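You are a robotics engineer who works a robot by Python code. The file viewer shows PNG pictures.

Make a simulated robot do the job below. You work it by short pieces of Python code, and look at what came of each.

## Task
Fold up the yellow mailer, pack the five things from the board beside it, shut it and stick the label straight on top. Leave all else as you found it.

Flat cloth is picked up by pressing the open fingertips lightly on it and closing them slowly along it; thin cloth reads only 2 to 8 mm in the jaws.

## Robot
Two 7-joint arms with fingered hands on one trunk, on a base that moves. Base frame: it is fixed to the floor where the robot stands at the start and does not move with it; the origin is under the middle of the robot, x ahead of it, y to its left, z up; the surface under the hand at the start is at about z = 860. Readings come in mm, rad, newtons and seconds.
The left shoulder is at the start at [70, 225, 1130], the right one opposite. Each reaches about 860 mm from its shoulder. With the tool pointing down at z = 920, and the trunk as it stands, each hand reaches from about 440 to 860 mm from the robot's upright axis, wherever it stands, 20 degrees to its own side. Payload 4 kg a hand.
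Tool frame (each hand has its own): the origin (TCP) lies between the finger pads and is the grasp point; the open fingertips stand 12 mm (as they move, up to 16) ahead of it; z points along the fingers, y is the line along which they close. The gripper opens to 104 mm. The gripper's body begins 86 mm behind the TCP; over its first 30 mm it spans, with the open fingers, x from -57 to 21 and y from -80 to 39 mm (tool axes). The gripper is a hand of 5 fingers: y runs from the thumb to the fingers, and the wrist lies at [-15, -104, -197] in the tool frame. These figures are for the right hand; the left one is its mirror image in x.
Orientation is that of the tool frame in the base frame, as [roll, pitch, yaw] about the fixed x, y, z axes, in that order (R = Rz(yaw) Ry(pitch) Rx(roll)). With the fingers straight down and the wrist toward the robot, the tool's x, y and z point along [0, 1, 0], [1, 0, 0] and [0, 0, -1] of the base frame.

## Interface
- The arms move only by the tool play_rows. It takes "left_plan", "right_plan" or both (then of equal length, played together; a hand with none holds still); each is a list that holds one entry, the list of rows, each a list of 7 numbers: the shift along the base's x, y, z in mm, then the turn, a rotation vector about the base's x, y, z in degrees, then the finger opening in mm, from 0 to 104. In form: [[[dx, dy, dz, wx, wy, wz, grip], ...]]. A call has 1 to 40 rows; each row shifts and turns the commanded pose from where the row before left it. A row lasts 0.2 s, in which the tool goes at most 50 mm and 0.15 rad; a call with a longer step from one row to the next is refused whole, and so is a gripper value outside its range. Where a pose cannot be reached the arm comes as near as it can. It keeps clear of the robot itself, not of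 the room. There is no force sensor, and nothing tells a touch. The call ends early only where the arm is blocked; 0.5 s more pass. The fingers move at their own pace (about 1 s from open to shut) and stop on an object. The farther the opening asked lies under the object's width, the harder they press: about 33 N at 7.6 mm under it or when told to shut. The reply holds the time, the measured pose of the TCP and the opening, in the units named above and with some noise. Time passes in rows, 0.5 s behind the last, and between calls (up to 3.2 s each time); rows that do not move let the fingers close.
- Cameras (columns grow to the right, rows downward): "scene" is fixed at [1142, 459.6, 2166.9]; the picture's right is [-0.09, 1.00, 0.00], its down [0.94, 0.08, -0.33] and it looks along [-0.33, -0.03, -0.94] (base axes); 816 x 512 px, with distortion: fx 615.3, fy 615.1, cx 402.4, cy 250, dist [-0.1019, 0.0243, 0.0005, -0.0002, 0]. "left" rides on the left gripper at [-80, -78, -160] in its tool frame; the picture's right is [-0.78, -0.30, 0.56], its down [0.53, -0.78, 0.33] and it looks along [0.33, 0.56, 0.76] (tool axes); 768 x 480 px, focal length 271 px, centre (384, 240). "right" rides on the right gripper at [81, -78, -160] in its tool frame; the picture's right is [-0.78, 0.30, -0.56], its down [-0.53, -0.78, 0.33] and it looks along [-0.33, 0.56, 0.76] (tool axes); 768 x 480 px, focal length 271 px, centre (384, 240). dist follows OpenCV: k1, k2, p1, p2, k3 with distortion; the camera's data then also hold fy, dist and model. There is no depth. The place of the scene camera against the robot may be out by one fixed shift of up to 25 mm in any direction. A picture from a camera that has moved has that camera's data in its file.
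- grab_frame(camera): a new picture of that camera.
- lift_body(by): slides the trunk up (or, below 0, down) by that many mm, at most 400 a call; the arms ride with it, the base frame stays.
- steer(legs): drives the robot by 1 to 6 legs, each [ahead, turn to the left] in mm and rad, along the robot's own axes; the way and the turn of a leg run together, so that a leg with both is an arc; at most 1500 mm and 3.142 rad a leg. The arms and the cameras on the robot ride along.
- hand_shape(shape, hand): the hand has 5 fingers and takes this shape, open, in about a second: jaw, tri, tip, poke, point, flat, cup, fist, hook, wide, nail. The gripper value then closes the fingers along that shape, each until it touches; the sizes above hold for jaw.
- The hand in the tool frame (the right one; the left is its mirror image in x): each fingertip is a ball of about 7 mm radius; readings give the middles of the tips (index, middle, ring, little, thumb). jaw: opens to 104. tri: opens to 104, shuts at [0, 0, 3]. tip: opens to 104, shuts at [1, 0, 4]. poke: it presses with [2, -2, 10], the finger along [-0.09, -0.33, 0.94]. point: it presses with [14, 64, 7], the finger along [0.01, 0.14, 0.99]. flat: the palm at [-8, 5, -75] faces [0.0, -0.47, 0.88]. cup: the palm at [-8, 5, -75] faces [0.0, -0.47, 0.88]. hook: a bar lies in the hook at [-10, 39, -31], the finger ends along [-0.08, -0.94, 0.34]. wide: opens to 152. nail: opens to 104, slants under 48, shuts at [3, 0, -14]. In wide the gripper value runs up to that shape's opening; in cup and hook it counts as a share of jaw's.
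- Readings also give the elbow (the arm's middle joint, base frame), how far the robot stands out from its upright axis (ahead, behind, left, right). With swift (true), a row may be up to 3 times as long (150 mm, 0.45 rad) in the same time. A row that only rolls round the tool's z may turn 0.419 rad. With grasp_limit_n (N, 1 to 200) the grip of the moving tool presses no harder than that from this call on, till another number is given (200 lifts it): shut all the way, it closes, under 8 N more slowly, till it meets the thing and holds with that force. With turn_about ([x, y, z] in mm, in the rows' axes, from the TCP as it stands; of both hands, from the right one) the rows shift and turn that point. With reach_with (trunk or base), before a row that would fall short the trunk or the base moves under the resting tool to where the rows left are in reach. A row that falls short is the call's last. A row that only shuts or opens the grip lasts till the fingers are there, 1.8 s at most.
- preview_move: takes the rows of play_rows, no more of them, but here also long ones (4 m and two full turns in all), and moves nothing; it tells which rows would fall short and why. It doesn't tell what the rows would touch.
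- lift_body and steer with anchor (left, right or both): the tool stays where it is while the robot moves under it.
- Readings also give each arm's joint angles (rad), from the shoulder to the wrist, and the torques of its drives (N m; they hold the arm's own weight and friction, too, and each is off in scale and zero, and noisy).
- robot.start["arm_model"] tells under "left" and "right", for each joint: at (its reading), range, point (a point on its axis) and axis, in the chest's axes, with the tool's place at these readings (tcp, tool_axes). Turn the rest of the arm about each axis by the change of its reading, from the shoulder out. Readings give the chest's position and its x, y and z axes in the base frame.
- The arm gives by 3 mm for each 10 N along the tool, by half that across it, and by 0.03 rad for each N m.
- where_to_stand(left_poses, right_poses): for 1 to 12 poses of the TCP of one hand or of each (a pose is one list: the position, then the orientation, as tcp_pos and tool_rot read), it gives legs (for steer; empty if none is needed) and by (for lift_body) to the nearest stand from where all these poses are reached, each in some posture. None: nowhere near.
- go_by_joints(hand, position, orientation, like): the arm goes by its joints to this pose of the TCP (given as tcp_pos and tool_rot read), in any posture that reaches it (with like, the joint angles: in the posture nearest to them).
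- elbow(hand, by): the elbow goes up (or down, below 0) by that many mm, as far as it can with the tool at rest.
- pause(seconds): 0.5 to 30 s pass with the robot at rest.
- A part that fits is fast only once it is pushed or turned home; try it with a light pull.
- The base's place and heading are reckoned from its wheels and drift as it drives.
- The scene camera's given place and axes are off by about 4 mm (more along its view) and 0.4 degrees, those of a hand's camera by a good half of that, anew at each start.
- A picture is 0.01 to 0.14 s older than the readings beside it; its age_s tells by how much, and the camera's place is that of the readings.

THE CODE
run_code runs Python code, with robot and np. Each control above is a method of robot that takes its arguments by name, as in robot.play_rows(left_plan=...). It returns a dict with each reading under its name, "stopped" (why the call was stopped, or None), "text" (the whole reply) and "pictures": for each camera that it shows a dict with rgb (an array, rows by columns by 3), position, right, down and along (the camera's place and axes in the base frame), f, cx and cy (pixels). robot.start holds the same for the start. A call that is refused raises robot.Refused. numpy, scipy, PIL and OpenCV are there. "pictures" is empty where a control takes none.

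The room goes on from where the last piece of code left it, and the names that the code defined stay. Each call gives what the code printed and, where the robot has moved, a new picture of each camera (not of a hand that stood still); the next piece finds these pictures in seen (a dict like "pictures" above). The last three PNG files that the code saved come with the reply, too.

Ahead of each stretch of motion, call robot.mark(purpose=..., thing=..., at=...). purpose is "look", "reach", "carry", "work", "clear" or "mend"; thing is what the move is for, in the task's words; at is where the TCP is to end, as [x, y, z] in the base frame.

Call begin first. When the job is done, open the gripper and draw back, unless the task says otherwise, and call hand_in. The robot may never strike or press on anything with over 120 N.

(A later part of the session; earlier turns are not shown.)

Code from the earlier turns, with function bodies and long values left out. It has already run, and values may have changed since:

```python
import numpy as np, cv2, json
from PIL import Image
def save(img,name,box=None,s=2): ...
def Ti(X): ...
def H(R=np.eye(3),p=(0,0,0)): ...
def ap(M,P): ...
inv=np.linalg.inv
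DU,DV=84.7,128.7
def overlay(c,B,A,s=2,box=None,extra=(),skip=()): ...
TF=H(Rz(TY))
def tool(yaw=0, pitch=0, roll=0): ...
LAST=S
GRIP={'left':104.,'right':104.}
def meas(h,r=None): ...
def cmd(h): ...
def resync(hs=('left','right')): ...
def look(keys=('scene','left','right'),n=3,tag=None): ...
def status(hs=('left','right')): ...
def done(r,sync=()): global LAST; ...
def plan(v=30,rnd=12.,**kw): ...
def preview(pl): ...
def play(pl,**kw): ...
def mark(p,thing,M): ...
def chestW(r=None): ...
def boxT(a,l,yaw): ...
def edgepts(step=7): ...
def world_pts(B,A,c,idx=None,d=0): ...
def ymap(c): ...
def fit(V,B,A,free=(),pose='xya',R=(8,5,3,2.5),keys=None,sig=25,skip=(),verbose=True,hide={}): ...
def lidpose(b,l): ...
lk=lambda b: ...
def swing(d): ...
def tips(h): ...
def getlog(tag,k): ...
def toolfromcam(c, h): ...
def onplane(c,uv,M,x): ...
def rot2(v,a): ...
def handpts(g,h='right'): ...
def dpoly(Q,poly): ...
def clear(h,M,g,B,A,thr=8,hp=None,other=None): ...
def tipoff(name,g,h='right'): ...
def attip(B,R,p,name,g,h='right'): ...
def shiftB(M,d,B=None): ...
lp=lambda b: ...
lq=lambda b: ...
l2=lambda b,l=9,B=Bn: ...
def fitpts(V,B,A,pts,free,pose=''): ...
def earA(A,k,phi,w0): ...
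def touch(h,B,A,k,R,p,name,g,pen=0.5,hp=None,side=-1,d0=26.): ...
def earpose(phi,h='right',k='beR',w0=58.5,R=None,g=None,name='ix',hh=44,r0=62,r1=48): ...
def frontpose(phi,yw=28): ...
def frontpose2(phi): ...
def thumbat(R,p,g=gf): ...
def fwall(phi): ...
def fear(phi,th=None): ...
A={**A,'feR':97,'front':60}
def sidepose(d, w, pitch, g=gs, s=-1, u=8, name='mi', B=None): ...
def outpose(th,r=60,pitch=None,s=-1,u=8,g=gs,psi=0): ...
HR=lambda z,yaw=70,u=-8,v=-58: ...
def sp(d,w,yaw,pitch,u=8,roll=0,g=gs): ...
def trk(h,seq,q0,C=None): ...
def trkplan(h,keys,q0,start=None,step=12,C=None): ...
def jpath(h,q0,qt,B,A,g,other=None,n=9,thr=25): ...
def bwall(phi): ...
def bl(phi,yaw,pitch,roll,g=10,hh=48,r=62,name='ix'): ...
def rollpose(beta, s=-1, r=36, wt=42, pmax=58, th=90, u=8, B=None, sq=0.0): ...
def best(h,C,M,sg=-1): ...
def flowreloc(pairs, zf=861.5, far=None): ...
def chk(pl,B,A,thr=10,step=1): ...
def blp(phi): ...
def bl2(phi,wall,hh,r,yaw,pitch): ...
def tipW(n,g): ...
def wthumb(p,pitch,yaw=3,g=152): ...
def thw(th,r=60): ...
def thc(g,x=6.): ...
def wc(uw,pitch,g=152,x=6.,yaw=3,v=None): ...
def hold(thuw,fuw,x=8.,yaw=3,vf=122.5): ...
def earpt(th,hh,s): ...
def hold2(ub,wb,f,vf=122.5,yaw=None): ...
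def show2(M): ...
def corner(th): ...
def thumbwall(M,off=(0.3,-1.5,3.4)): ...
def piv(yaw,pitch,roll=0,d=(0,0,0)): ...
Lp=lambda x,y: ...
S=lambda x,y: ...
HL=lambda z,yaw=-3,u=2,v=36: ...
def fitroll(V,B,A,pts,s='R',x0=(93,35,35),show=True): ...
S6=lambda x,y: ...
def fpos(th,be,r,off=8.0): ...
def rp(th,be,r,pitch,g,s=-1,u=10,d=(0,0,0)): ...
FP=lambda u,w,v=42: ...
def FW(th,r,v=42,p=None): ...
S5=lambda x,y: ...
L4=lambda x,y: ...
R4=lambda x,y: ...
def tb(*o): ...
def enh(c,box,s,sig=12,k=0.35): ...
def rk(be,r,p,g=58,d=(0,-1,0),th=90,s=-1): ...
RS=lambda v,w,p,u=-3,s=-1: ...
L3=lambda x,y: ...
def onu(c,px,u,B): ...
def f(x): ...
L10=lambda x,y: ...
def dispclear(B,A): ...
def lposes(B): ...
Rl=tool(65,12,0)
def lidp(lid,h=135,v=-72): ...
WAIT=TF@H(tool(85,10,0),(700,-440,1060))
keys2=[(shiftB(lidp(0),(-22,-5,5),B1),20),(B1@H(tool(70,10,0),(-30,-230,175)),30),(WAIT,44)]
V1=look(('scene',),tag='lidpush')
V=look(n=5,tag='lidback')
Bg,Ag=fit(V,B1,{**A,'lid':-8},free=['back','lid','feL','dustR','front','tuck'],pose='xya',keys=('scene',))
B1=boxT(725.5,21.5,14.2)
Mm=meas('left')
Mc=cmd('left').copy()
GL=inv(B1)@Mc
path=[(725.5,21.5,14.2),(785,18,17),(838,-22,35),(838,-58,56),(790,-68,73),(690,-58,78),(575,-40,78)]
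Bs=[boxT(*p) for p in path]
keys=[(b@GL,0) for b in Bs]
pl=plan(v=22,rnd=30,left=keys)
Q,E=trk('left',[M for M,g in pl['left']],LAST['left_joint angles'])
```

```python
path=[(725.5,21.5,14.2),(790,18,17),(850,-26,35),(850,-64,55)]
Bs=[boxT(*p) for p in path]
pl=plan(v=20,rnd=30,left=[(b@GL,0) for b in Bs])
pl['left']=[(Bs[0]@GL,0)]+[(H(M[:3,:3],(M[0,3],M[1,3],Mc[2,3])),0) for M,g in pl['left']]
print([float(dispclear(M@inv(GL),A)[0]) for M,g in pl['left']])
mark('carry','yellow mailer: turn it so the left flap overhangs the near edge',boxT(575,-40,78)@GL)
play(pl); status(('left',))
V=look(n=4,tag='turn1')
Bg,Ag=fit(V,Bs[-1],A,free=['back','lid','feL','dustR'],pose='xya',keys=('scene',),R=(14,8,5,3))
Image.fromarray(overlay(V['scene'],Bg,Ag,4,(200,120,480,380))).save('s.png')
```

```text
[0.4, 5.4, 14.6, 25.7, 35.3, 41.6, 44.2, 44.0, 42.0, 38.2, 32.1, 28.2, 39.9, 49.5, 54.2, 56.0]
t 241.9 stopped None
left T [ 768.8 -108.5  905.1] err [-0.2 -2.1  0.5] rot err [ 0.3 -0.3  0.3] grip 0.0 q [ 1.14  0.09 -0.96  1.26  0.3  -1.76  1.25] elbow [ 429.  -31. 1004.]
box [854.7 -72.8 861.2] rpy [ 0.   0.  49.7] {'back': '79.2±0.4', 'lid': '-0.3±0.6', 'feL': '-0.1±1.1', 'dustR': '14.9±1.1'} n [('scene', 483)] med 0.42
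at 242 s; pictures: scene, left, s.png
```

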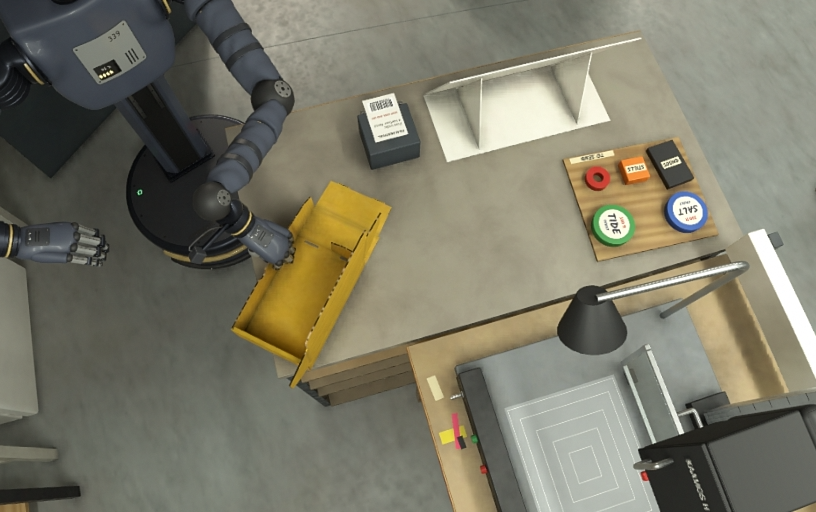

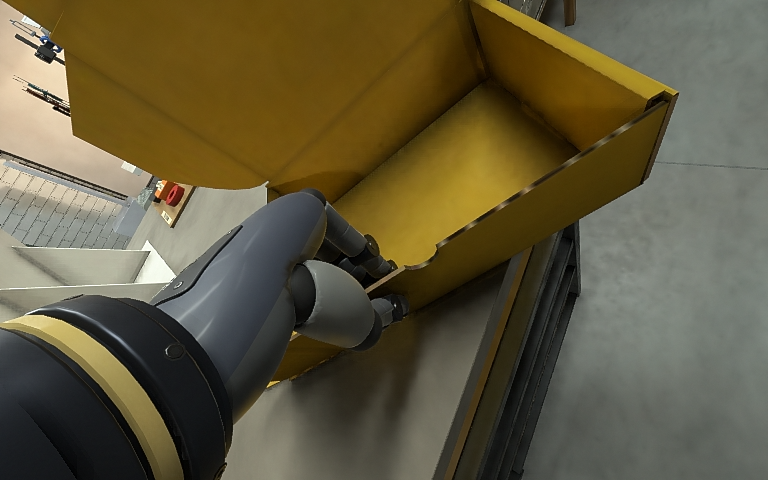

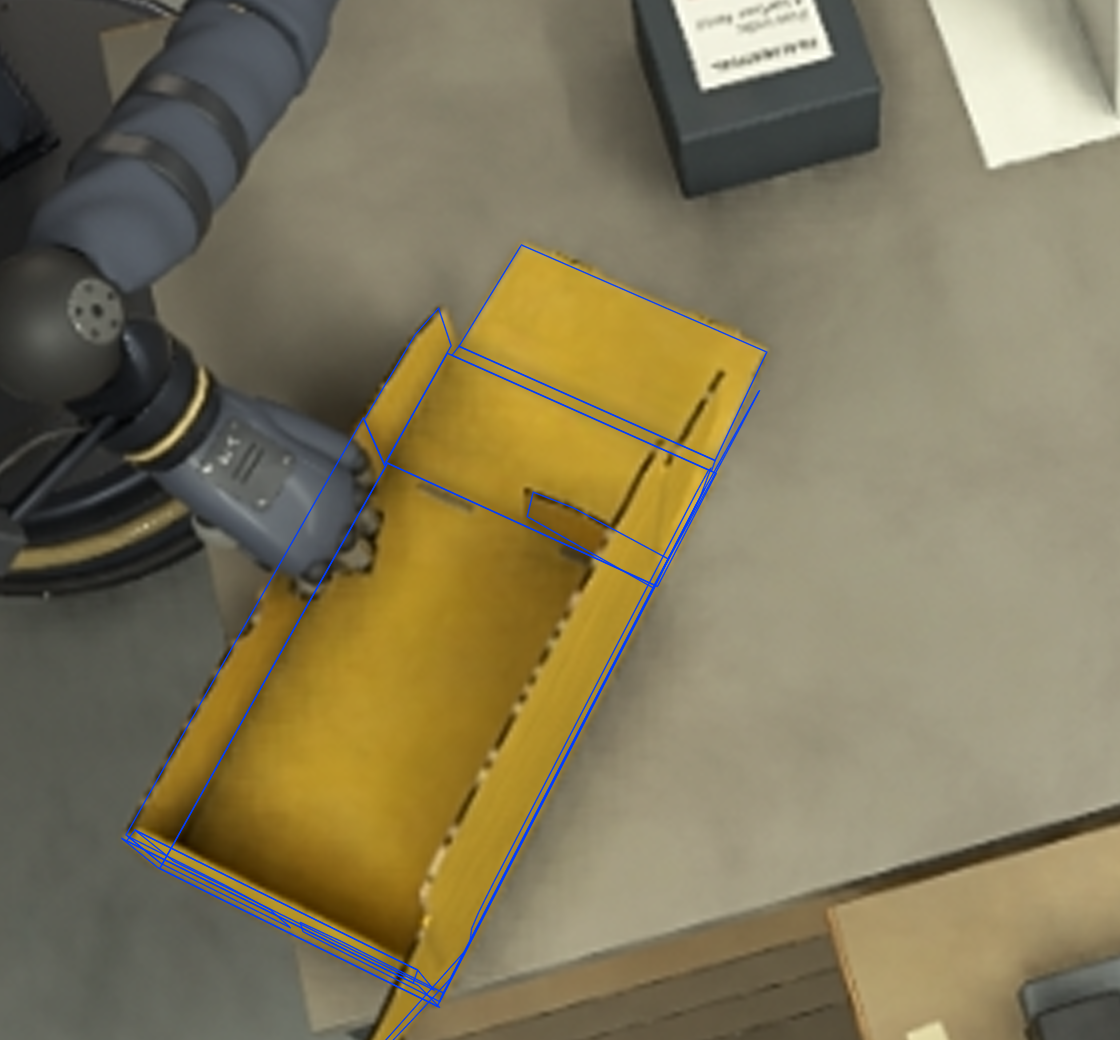

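```python
Bh=boxT(853.5,-72,49.8); GL=inv(Bh)@cmd('left')
path=[(845,-72,60),(800,-72,72),(690,-56,77),(575,-40,77)]
Bs=[boxT(*p) for p in path]
pl=plan(v=22,rnd=30,left=[(b@GL,0) for b in Bs])
print([float(dispclear(M@inv(GL),A)[0]) for M,g in pl['left']])
r=preview(pl)
if 'every row is in reach' in r['text']:
    play(pl); status(('left',))
    V=look(n=4,tag='turn2')
    Bg,Ag=fit(V,Bs[-1],{**A,'back':83},free=['back','lid','feL','dustR','dustL','beL'],pose='xya',keys=('scene',),R=(14,8,5,3))
    Image.fromarray(overlay(V['scene'],Bg,Ag,4,(180,50,460,300))).save('s.png')
```

```text
[61.7, 56.0, 43.3, 27.3, 35.7, 45.2, 50.3, 52.7, 53.7, 54.9, 58.3, 60.5, 60.5, 59.4, 61.2, 60.5, 59.6]
17 rows: every row is in reach
left fingertips at the last pose, as now bent (base frame): [[523.0, 76.0, 903.0], [504.0, 74.0, 903.0], [489.0, 73.0, 905.0], [474.0, 72.0, 917.0], [519.0, 63.0, 904.0]]
t 245.7 stopped None
left T [ 516.6 -110.7  905. ] err [ 0.9 -1.4  0.4] rot err [ 0.5 -0.2  0.3] grip 0.0 q [ 1.74  0.47 -1.83  2.18  1.28 -1.91  2.65] elbow [ 381.   78. 1175.]
box [578.5 -43.5 861.2] rpy [ 0.   0.  75.3] {'back': '82.1±0.4', 'lid': '1.2±0.6', 'feL': '-1.7±1.2', 'dustR': '2.7±1.1', 'dustL': '6.5±0.9', 'beL': '88.6±21.1'} n [('scene', 487)] med 0.54
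at 246 s; pictures: scene, left, s.png
```

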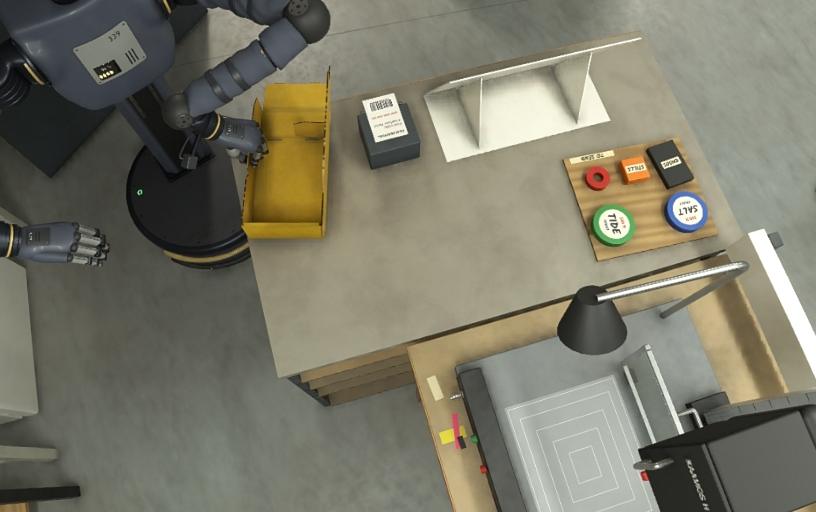

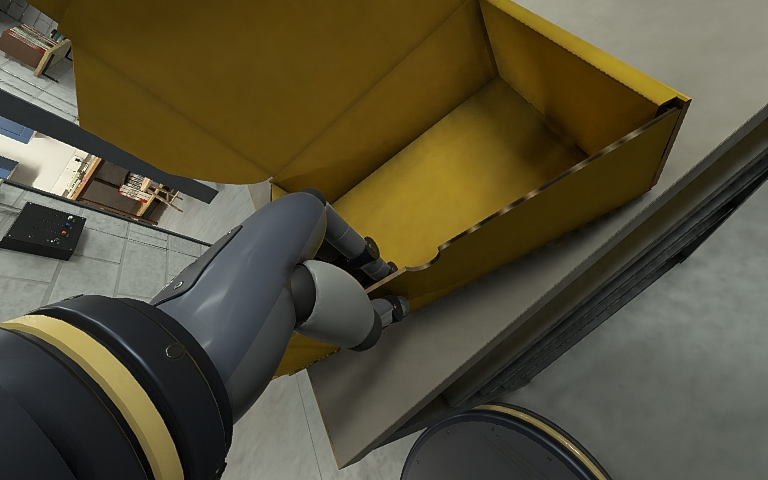

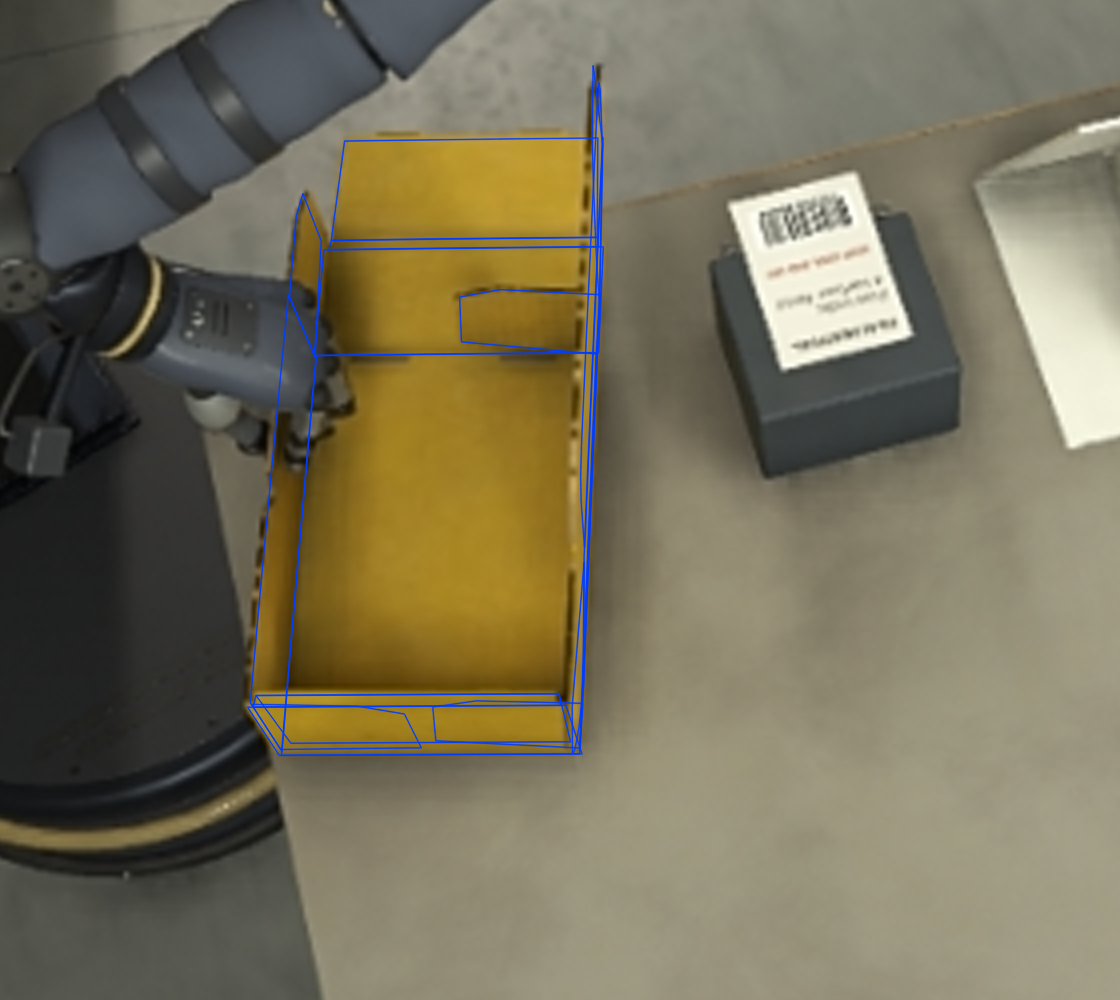

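```python
B1=boxT(577.5,-43.5,75.3); A.update(back=82,lid=1,feL=0,beL=89,dustL=5,dustR=3)
Mup=shiftB(cmd('left'),(-5,8,68),B1)
mark('clear','yellow mailer: front wall',Mup)
done(robot.hand_shape(shape='jaw',hand='left')); GRIP['left']=104
pl=plan(v=30,left=[(shiftB(cmd('left'),(-2,0,45),B1),104),(Mup,70)])
play(pl); status(('left',))
V0=look(n=4,tag='preS3')
Bg,Ag=fit(V0,B1,A,free=['back','lid','feL','front'],pose='xya',keys=('scene',))
mark('reach','yellow mailer: front left ear',Mup)
r=done(robot.steer(legs=[[-92,0.26]])); resync(); status(); print(LAST['robot x, y, heading'],Ti(chestW()[:3,3]).round(1))
V=look(n=5,tag='S3')
Image.fromarray(overlay(V['left'],Bg,Ag,1.5)).save('l.png'); Image.fromarray(overlay(V['right'],Bg,Ag,1.5)).save('r.png')
```

```text
t 248.3 stopped None
left T [ 506.9 -113.4  973.2] err [ 0.2 -1.6  0.6] rot err [ 0.3 -0.1  0.3] grip 71.5 q [ 2.09  0.44 -1.94  2.2   1.56 -1.77  2.62] elbow [ 361.   60. 1277.]
box [578.  -37.3 861.2] rpy [ 0.   0.  76.4] {'back': '83.1±0.4', 'lid': '0.8±0.6', 'feL': '1.1±1.6', 'front': '87.1±0.5'} n [('scene', 482)] med 0.48
t 250.2 stopped None
left T [342.9 -75.7 972.4] err [0. 0. 0.] rot err [0. 0. 0.] grip 70.9 q [ 2.09  0.44 -1.94  2.2   1.56 -1.77  2.62] elbow [ 151.   53. 1275.]
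right T [ 613.4 -339.1 1060. ] err [0. 0. 0.] rot err [0. 0. 0.] grip 42.1 q [ 1.35  1.2  -0.96  1.87  1.98 -1.24 -0.46] elbow [ 550. -736. 1113.]
[215.0, -375.2, 0.965] [  80.1 -429.1 1130.6]
at 250 s; pictures: scene, right, left, l.png, r.png
```

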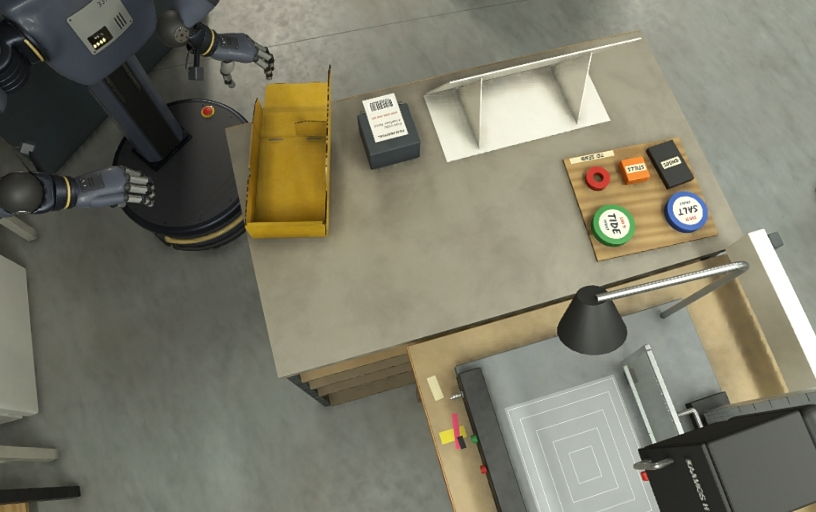

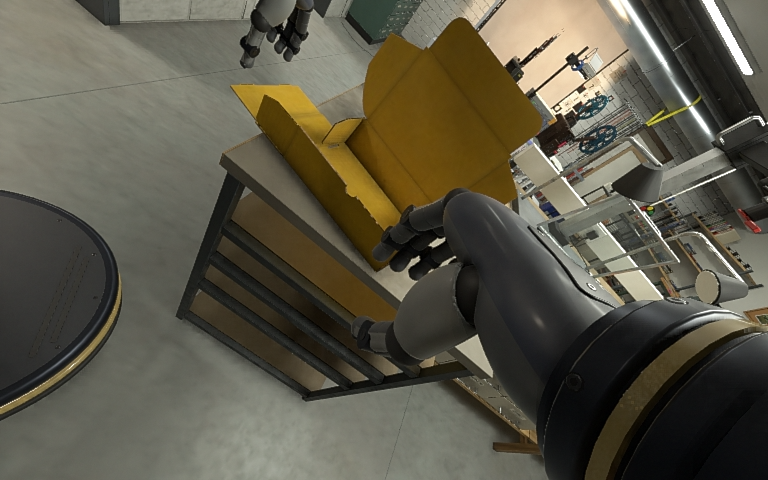

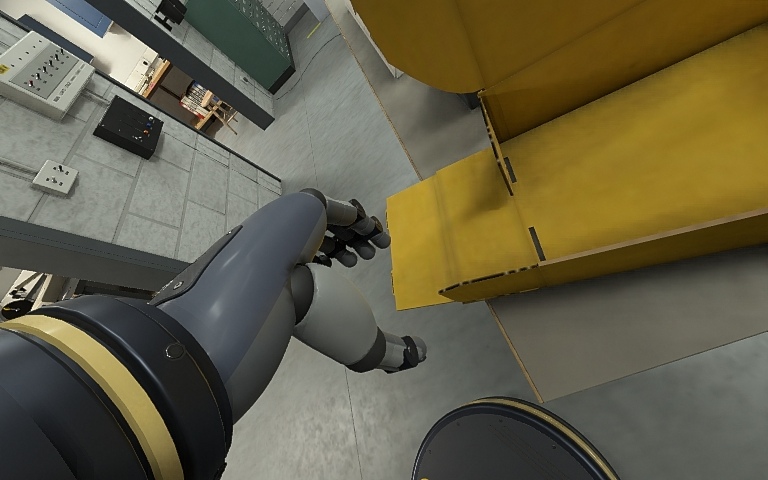

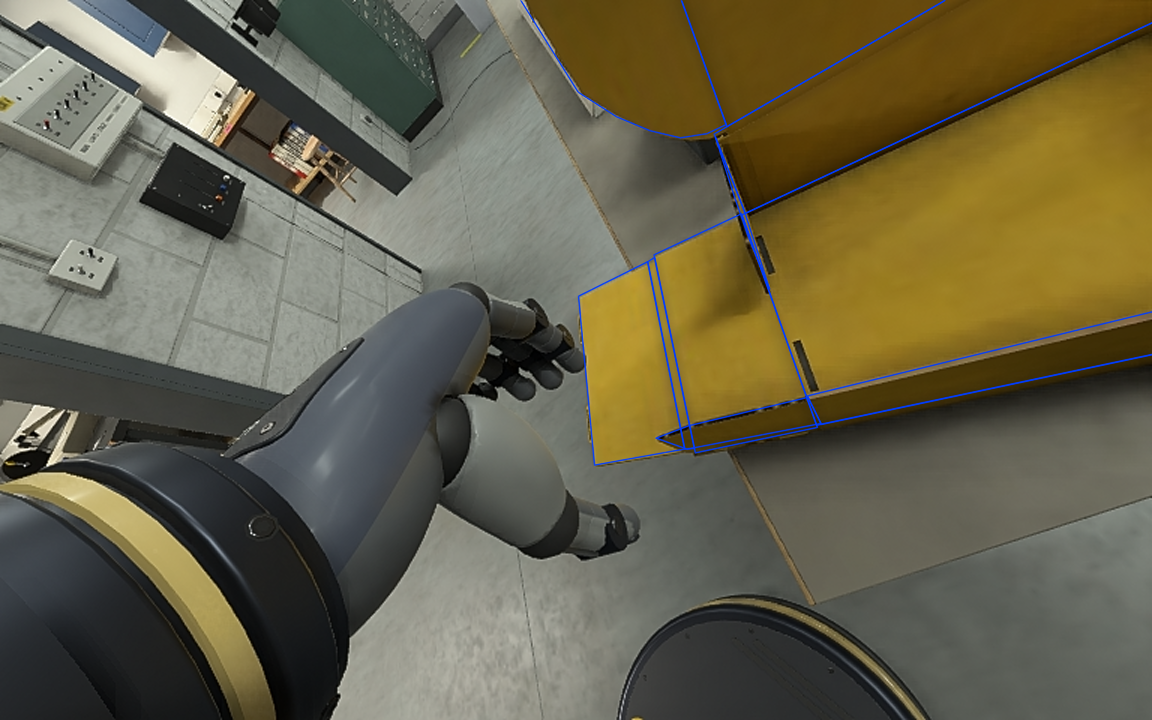

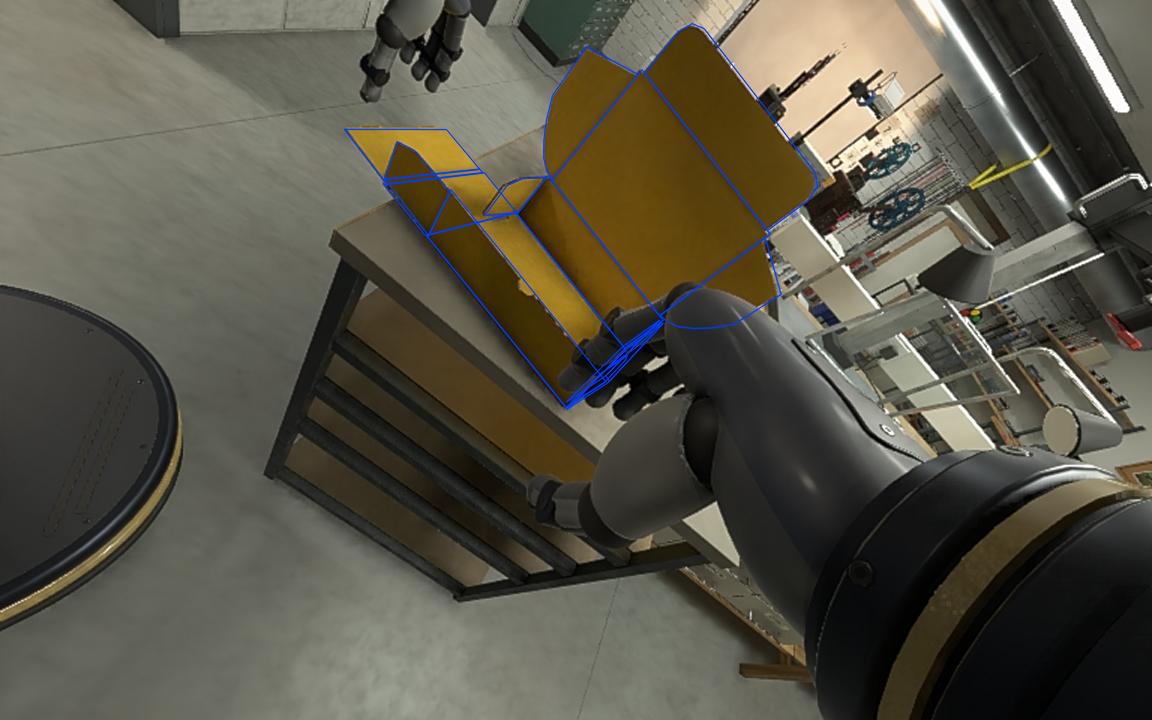

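```python
Bg,Ag=fit(V,Bg,Ag,free=['back','lid','feL','front','beL','dustL','dustR','outL'],pose='xya')
B1=Bg; A.update(Ag); A['outL']=0
gE=8
def lear(phi,pen=0.5):
    R=tool(np.interp(phi,[0,90,173],[-20,-78,-103]),np.interp(phi,[0,90,173],[18,22,18]),0)
    s=np.interp(phi,[0,60,110,150,173],[46,52,58,58,58])
    return touch('left',B1,{**A,'feL':phi},'feL',R,(-DU-44,126.2+s),'mi',gE,d0=45,pen=pen)
HRp=lambda z:HR(z,18,0,-35)
for phi in (0,30,60,90,120,150,165,173):
    M=lear(phi); print(phi,ap(inv(B1),M[:3,3]).round(),clear('left',M,gE,B1,{**A,'feL':phi},15,other=('right',HRp(10),44)))
E0=shiftB(lear(0),(-12,3,0),B1)
kl=[(shiftB(E0,(-8,8,58),B1),20),(E0,gE)]
kr=[(B1@H(tool(20,5,0),(-60,-45,150)),44),(HRp(70),44),(HRp(20),44)]
pl=plan(v=32,rnd=25,left=kl,right=kr); chk(pl,B1,A,thr=22); preview(pl)
Q,E=trkplan('left',kl+[(lear(p),gE) for p in (0,30,60,90,120,150,173)],LAST['left_joint angles']); print(E.max(),Q[::6].round(2))
```

```text
box [577.4 -39.2 861.2] rpy [ 0.   0.  76.4] {'back': '81.8±0.3', 'lid': '2.1±0.5', 'feL': '-0.4±0.5', 'front': '88.6±0.4', 'beL': '87.7±0.5', 'dustL': '0.9±0.7', 'dustR': '2.4±1.2', 'outL': '0.4±0.2'} n [('scene', 476), ('left', 145), ('right', 202)] med 0.52
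0 [-117.  166.   45.] feL:liT-0
30 [-88. 174.  45.] feL:riM-0
60 [-61. 165.  46.] feL:ixM-0
90 [-43. 148.  46.] feL:ixM-0 beL:liT15
120 [-38. 124.  46.] feL:ixM-0 beL:liT6
150 [-46. 101.  46.] feL:ixM-0
165 [-55.  90.  46.] front:ixM12 feL:ixM-0
173 [-61.  86.  46.] front:ixM6 feL:ixM-0
0  | l [-93. 217. 111.]  | r [-271. -102.  196.] 
1  | l [-96. 214. 110.]  | r [-249.  -96.  191.] 
2  | l [-101.  210.  109.]  | r [-222.  -89.  185.] 
3  | l [-106.  205.  108.]  | r [-195.  -82.  180.] 
4  | l [-111.  201.  108.]  | r [-168.  -74.  174.] 
5  | l [-115.  197.  107.]  | r [-141.  -67.  168.] 
6  | l [-120.  192.  106.]  | r [-114.  -60.  162.] 
7  | l [-125.  188.  105.]  | r [-88. -53. 155.] 
8  | l [-129.  184.  102.]  | r [-63. -47. 144.] 
9  | l [-132.  180.   98.]  | r [-43. -42. 126.] 
10  | l [-133.  177.   90.]  | r [-26. -39. 104.] 
11  | l [-133.  174.   78.] feL:riT20 | r [-11. -37.  81.] 
12  | l [-131.  172.   64.] feL:riT14 | r [ -3. -35.  55.] 
13  | l [-130.  170.   52.] feL:liT13 | r [ -0. -35.  33.] base:miT17 table:miT20
14  | l [-129.  169.   45.] feL:liT11 | r [  0. -35.  20.] base:miT4 table:miT7
15 rows: every row is in reach
left fingertips at the last pose, as now bent (base frame): [[411.0, 55.0, 917.0], [395.0, 59.0, 917.0], [379.0, 62.0, 921.0], [363.0, 63.0, 934.0], [387.0, -22.0, 892.0]]
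right fingertips at the last pose, as now bent (base frame): [[567.0, 191.0, 878.0], [583.0, 198.0, 878.0], [598.0, 205.0, 881.0], [610.0, 213.0, 894.0], [597.0, 141.0, 879.0]]
0.0003844207887618272 [[ 2.08  0.42 -1.94  2.21  1.52 -1.77  2.62]
 [ 2.1   0.3  -1.97  2.31  1.34 -1.76  2.58]
 [ 2.1   0.19 -2.02  2.39  1.14 -1.75  2.55]
 [ 1.99  0.15 -2.18  2.34  0.95 -1.7   2.59]
 [ 2.08  0.34 -2.37  2.44  0.58 -1.45  2.42]
 [ 2.13  0.58 -2.52  2.42  0.22 -1.09  2.18]
 [ 2.1   0.79 -2.52  2.29  0.01 -0.64  1.94]
 [ 2.07  0.74 -2.46  2.04 -0.08 -0.18  1.9 ]]
at 250 s; pictures: scene
```

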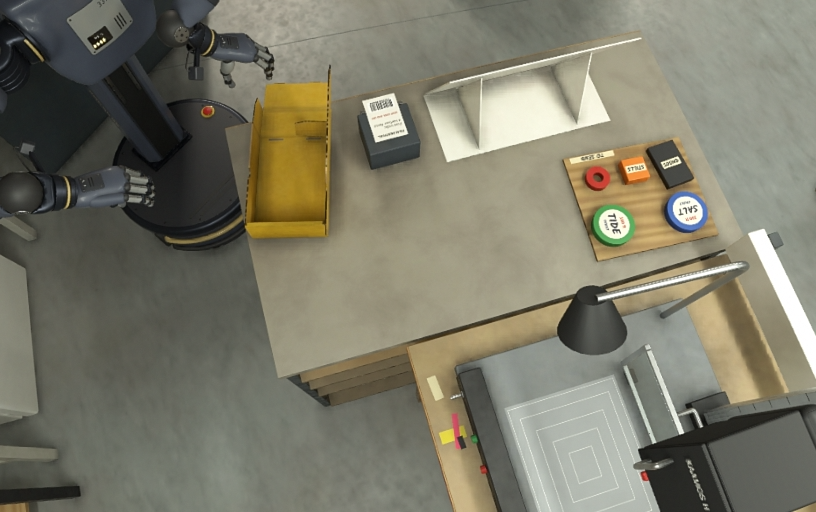

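```python
def lear(phi,pen=0.5):
    R=tool(np.interp(phi,[0,90,130,173],[-20,-68,-82,-103]),np.interp(phi,[0,90,173],[18,22,18]),0)
    s=np.interp(phi,[0,60,110,135,155,173],[44,44,46,52,57,58])
    return touch('left',B1,{**A,'feL':phi},'feL',R,(-DU-48,126.2+s),'mi',gE,d0=45,pen=pen)
for phi in range(0,175,12):
    M=lear(phi); print(phi,ap(inv(B1),M[:3,3]).round(),clear('left',M,gE,B1,{**A,'feL':phi},18,other=('right',HRp(10),44)))
E0=shiftB(lear(0),(-12,3,0),B1)
kl=[(shiftB(E0,(-8,8,55),B1),gE),(E0,gE)]
pl=plan(v=32,rnd=25,left=kl,right=kr)
pl['right']+=[(HRp(12),44),(HRp(6),44)]; pl['left']+=[(E0,gE)]*2
mark('reach','yellow mailer: hold the floor, front left ear',E0)
play(pl); status()
print(ap(inv(B1),np.array(tips('right'))).round(1)); print(ap(inv(B1),np.array(tips('left'))).round(1))
V=look(n=3,tag='earL0')
Image.fromarray(overlay(V['left'],B1,A,1.5)).save('l.png'); Image.fromarray(overlay(V['right'],B1,A,1.5)).save('r.png')
```

```text
0 [-116.  164.   49.] feL:riM-0
12 [-105.  167.   49.] feL:riM-0
24 [-94. 168.  49.] feL:riM-0
36 [-84. 167.  49.] feL:miM-0
48 [-76. 164.  50.] feL:ixM-0
60 [-70. 161.  50.] feL:ixM-0
72 [-63. 157.  50.] feL:ixM-0
84 [-58. 151.  50.] feL:ixM-0
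96 [-53. 145.  50.] feL:ixM-0
108 [-50. 138.  50.] feL:ixM-0 beL:liT16
120 [-47. 129.  50.] feL:ixM-0 beL:liT10
132 [-45. 119.  50.] feL:ixM-0 beL:liT13
144 [-46. 108.  50.] feL:ixM-0
156 [-50.  97.  50.] feL:ixM-0
168 [-58.  89.  50.] front:ixM10 feL:ixM-0
t 254.8 stopped None
left T [ 384.4 -125.   913.1] err [-0.4 -1.   2.9] rot err [-0.1  0.2  0.3] grip 7.6 q [ 1.99  0.13 -2.15  2.33  0.99 -1.72  2.61] elbow [ 237.   -7. 1257.]
right T [611.4 -46.5 874. ] err [-0.3  0.8  6.8] rot err [-0.  -0.1  0.1] grip 43.4 q [ 1.32  0.29 -1.31  1.12  1.45 -1.   -0.28] elbow [ 566. -452. 1059.]
[[ 26.8 -20.8   8.8]
 [ 31.3 -36.    8.5]
 [ 37.6 -52.8  11.8]
 [ 43.7 -65.   24.6]
 [-27.1 -44.3   9.3]]
[[-120.4  158.    51.3]
 [-114.1  173.5   51.8]
 [-108.7  188.2   55.1]
 [-106.   204.7   67.2]
 [-137.5  170.5   45.2]]
at 255 s; pictures: scene, right, left, l.png, r.png
```

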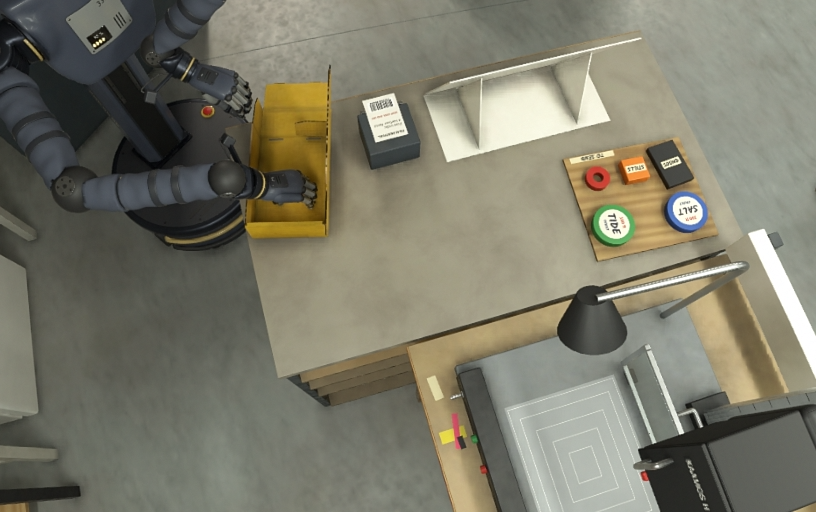

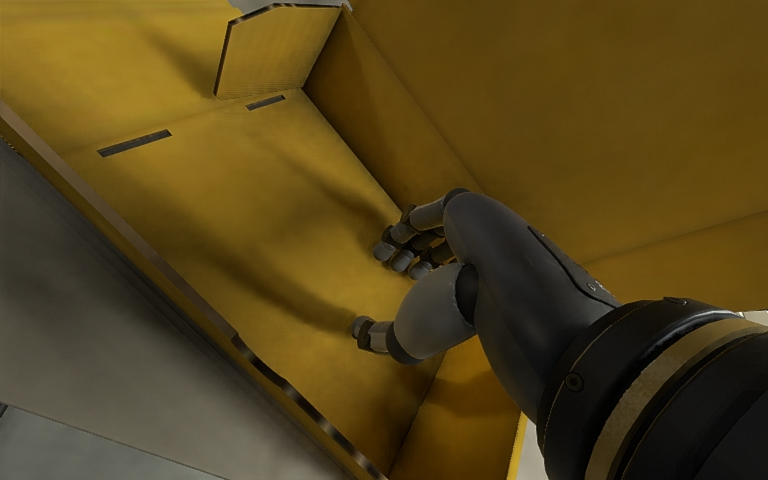

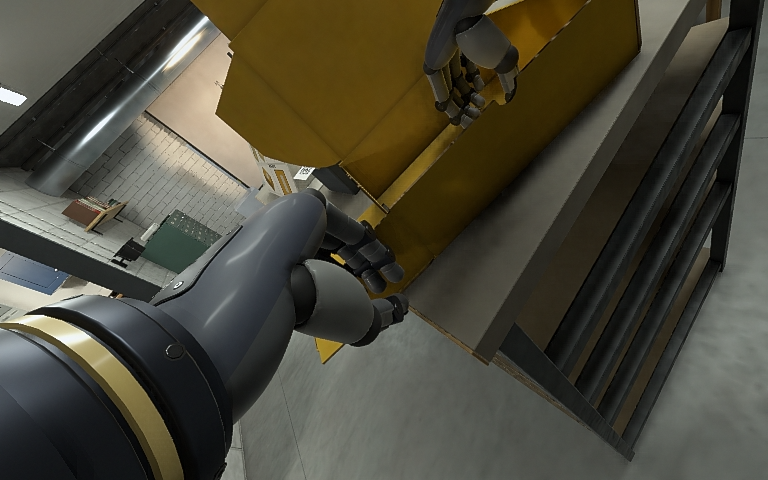

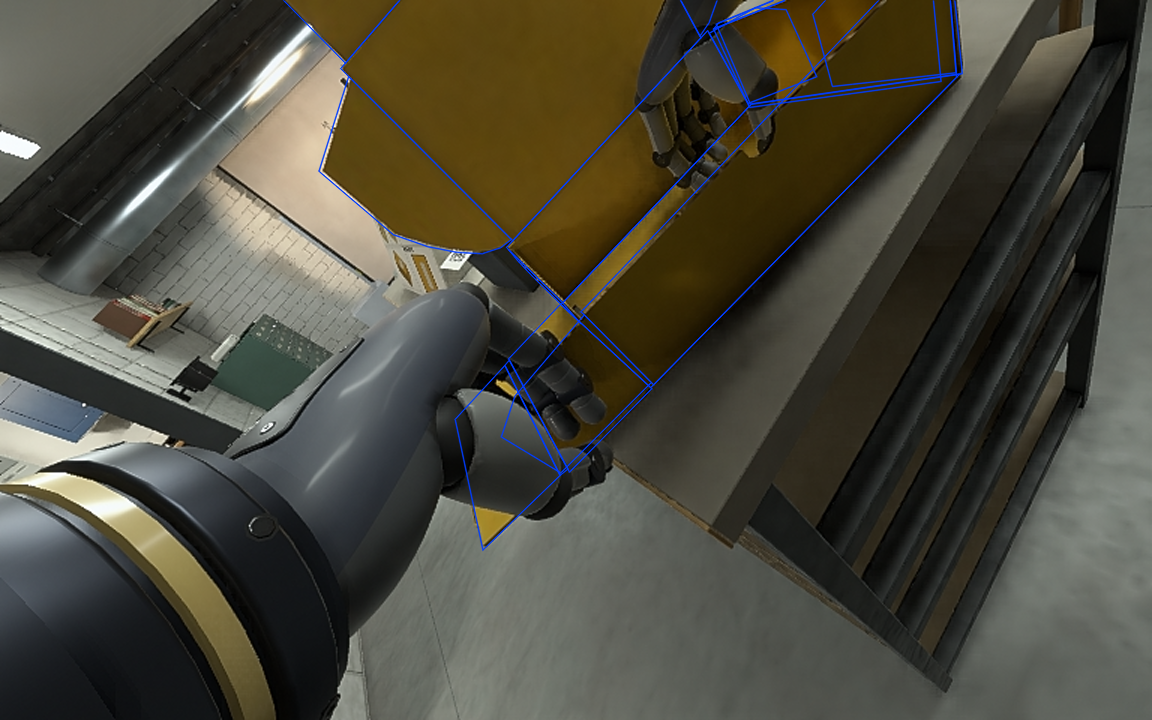

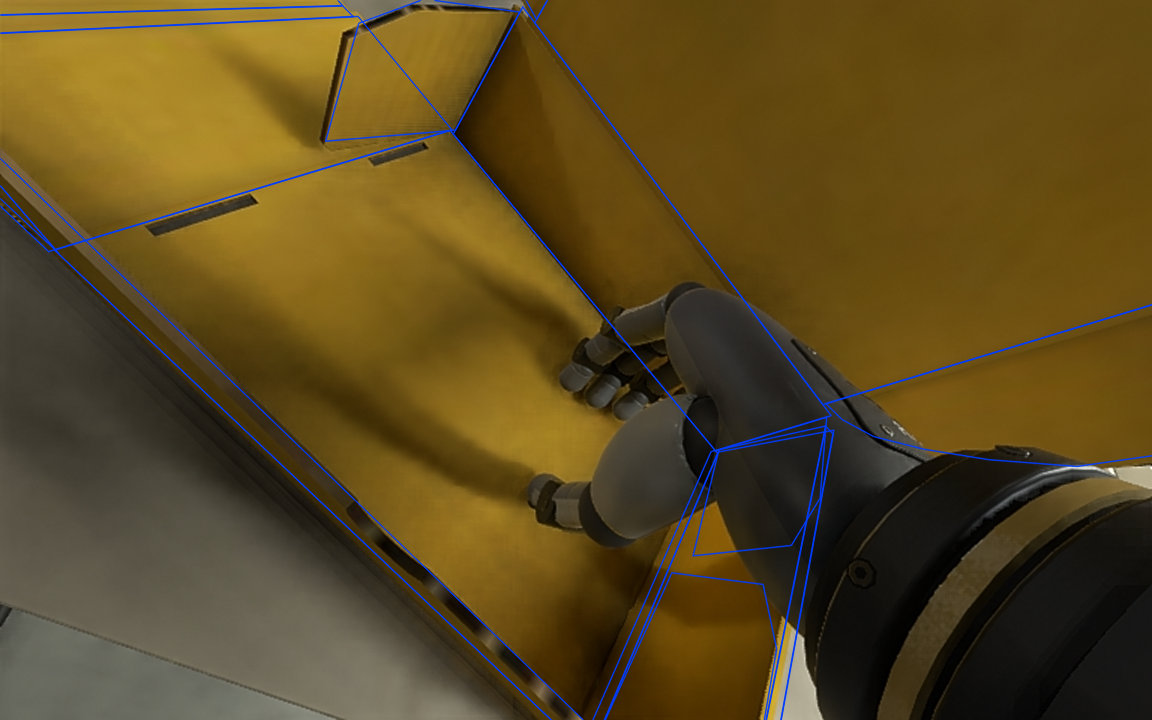

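```python
OL=lambda M: H(p=(0,0,-2.5))@M
keys=[(OL(lear(p)),gE) for p in (0,20,40,60,80,100,120,140,155,165,172)]
pl=plan(v=16,rnd=6,left=keys); r=preview(pl)
if 'every row is in reach' in r['text']:
    mark('work','yellow mailer: fold the front left ear in',keys[-1][0])
    play(pl); status()
    print(ap(inv(B1),np.array(tips('left'))).round(1))
    V=look(n=3,tag='earL1')
    Image.fromarray(overlay(V['left'],B1,{**A,'feL':172},1.5)).save('l.png'); save(V['scene']['rgb'],'s.png',box=(180,50,400,260),s=4)
```

```text
24 rows: every row is in reach
left fingertips at the last pose, as now bent (base frame): [[481.0, 86.0, 910.0], [483.0, 103.0, 910.0], [485.0, 119.0, 913.0], [483.0, 135.0, 926.0], [461.0, 94.0, 904.0]]
t 260.1 stopped None
left T [478.3 -76.3 909.7] err [-1.2  1.2  0.9] rot err [ 0.1 -0.3 -0.1] grip 7.9 q [ 2.03  0.65 -2.41  1.91  0.36  0.03  1.4 ] elbow [  99.   95. 1239.]
right T [610.9 -44.9 874. ] err [-1.3  2.1  6.8] rot err [ 0.3 -0.   0.2] grip 42.6 q [ 1.32  0.29 -1.31  1.12  1.45 -1.   -0.29] elbow [ 566. -450. 1056.]
[[-67.7  78.2  48. ]
 [-51.5  73.8  48.5]
 [-35.3  70.6  51.7]
 [-19.5  69.8  63.8]
 [-57.4  96.6  41.8]]
at 260 s; pictures: scene, left, l.png, s.png
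```

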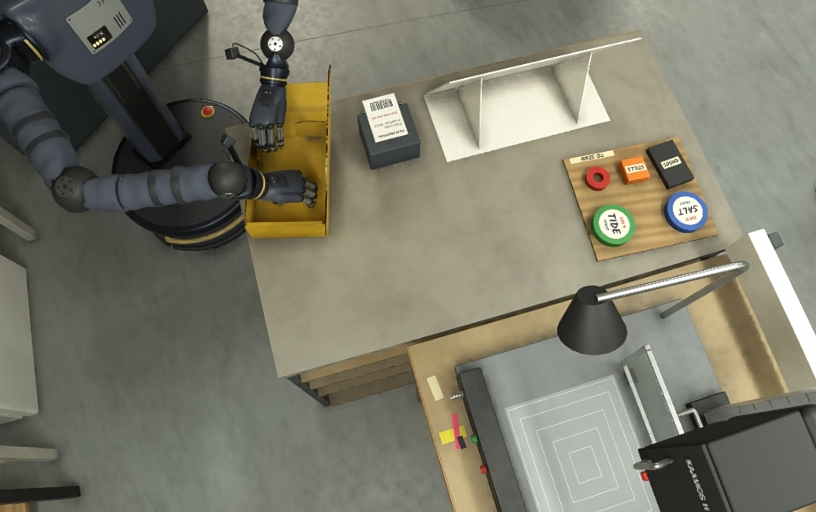

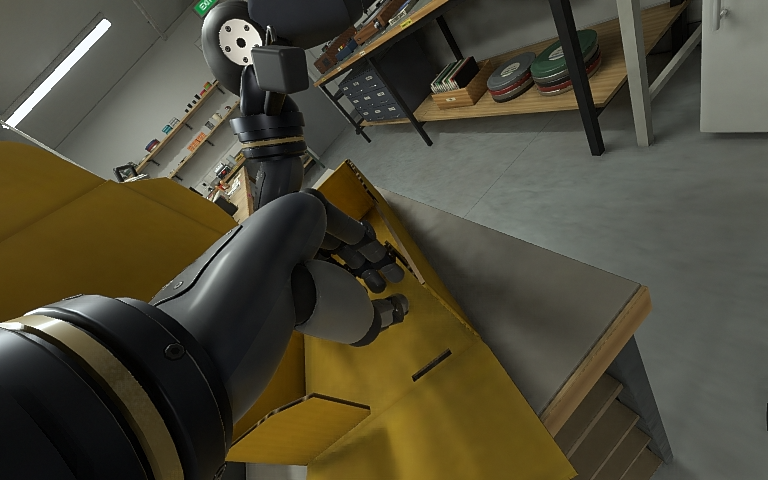

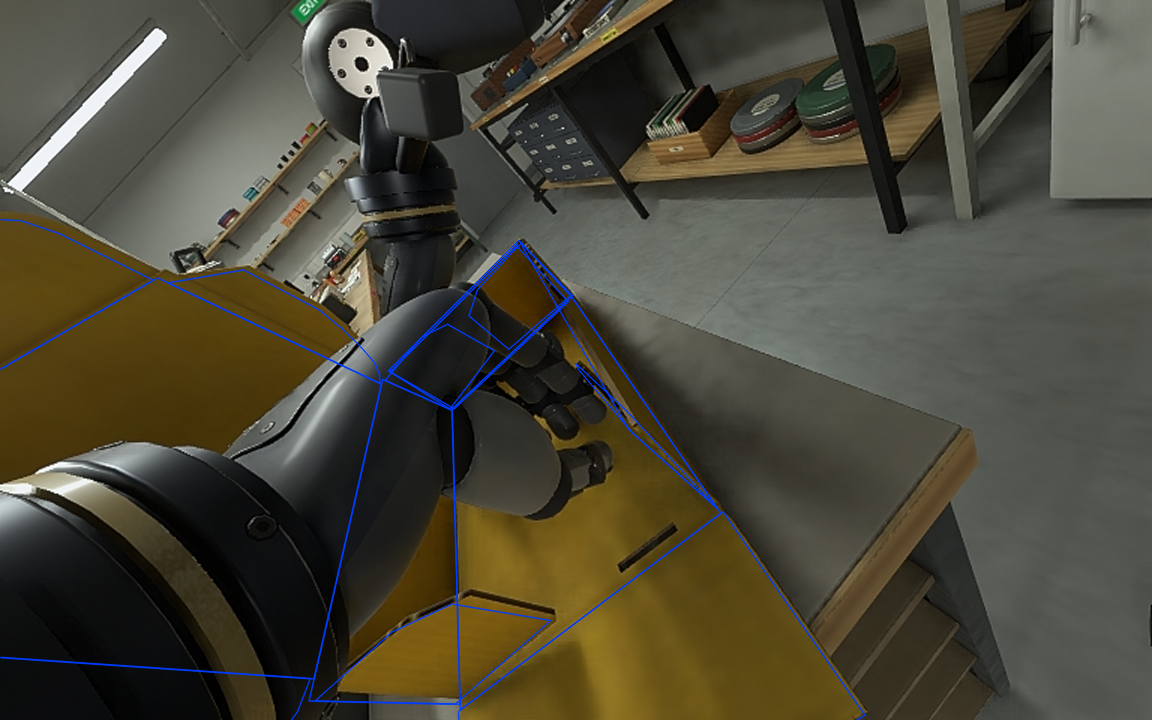

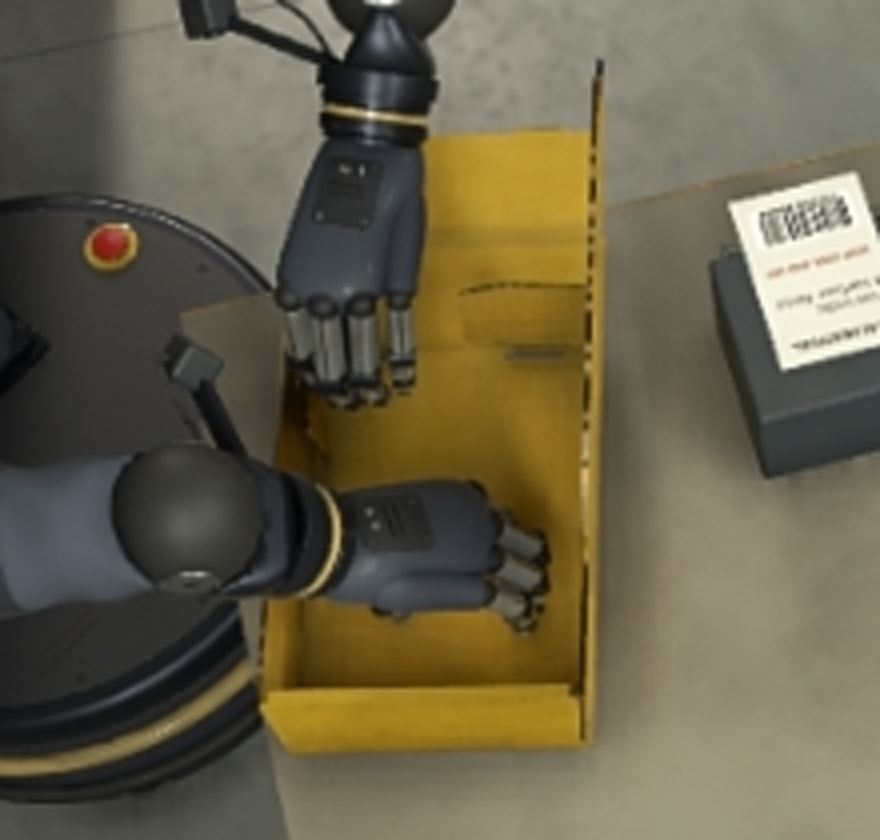

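```python
keys=[(OL(lear(p)),gE) for p in (160,145,125,105,90,72)]
pl=plan(v=9,rnd=6,left=keys); r=preview(pl)
if 'every row is in reach' in r['text']:
    play(pl); status()
    V=look(n=4,tag='earL2')
    Bg,Ag=fit(V,B1,{**A,'feL':90},free=['feL','beL','back','front'],pose='xya',R=(14,8,5,3))
    Image.fromarray(overlay(V['left'],Bg,Ag,1.5)).save('l.png'); Image.fromarray(overlay(V['right'],Bg,Ag,1.5)).save('r.png')
```

```text
23 rows: every row is in reach
left fingertips at the last pose, as now bent (base frame): [[414.0, 85.0, 910.0], [403.0, 99.0, 910.0], [393.0, 111.0, 913.0], [381.0, 122.0, 926.0], [394.0, 77.0, 903.0]]
t 265.2 stopped None
left T [410.  -63.3 910.5] err [-0.5  0.4  2.2] rot err [ 0.1 -0.3 -0.2] grip 8.3 q [ 1.78  0.84 -2.12  2.4   0.26 -1.11  1.74] elbow [  57.  120. 1169.]
right T [610.5 -46.  875.2] err [-1.3  1.   8. ] rot err [ 0.2 -0.   0.3] grip 42.6 q [ 1.33  0.29 -1.31  1.12  1.45 -1.01 -0.29] elbow [ 565. -453. 1054.]
box [578.4 -40.4 861.2] rpy [ 0.   0.  76.3] {'feL': '75.4±8.4', 'beL': '92.3±0.5', 'back': '81.6±0.1', 'front': '88.5±0.4'} n [('scene', 469), ('left', 188), ('right', 56)] med 0.74
at 265 s; pictures: scene, left, l.png, r.png
```

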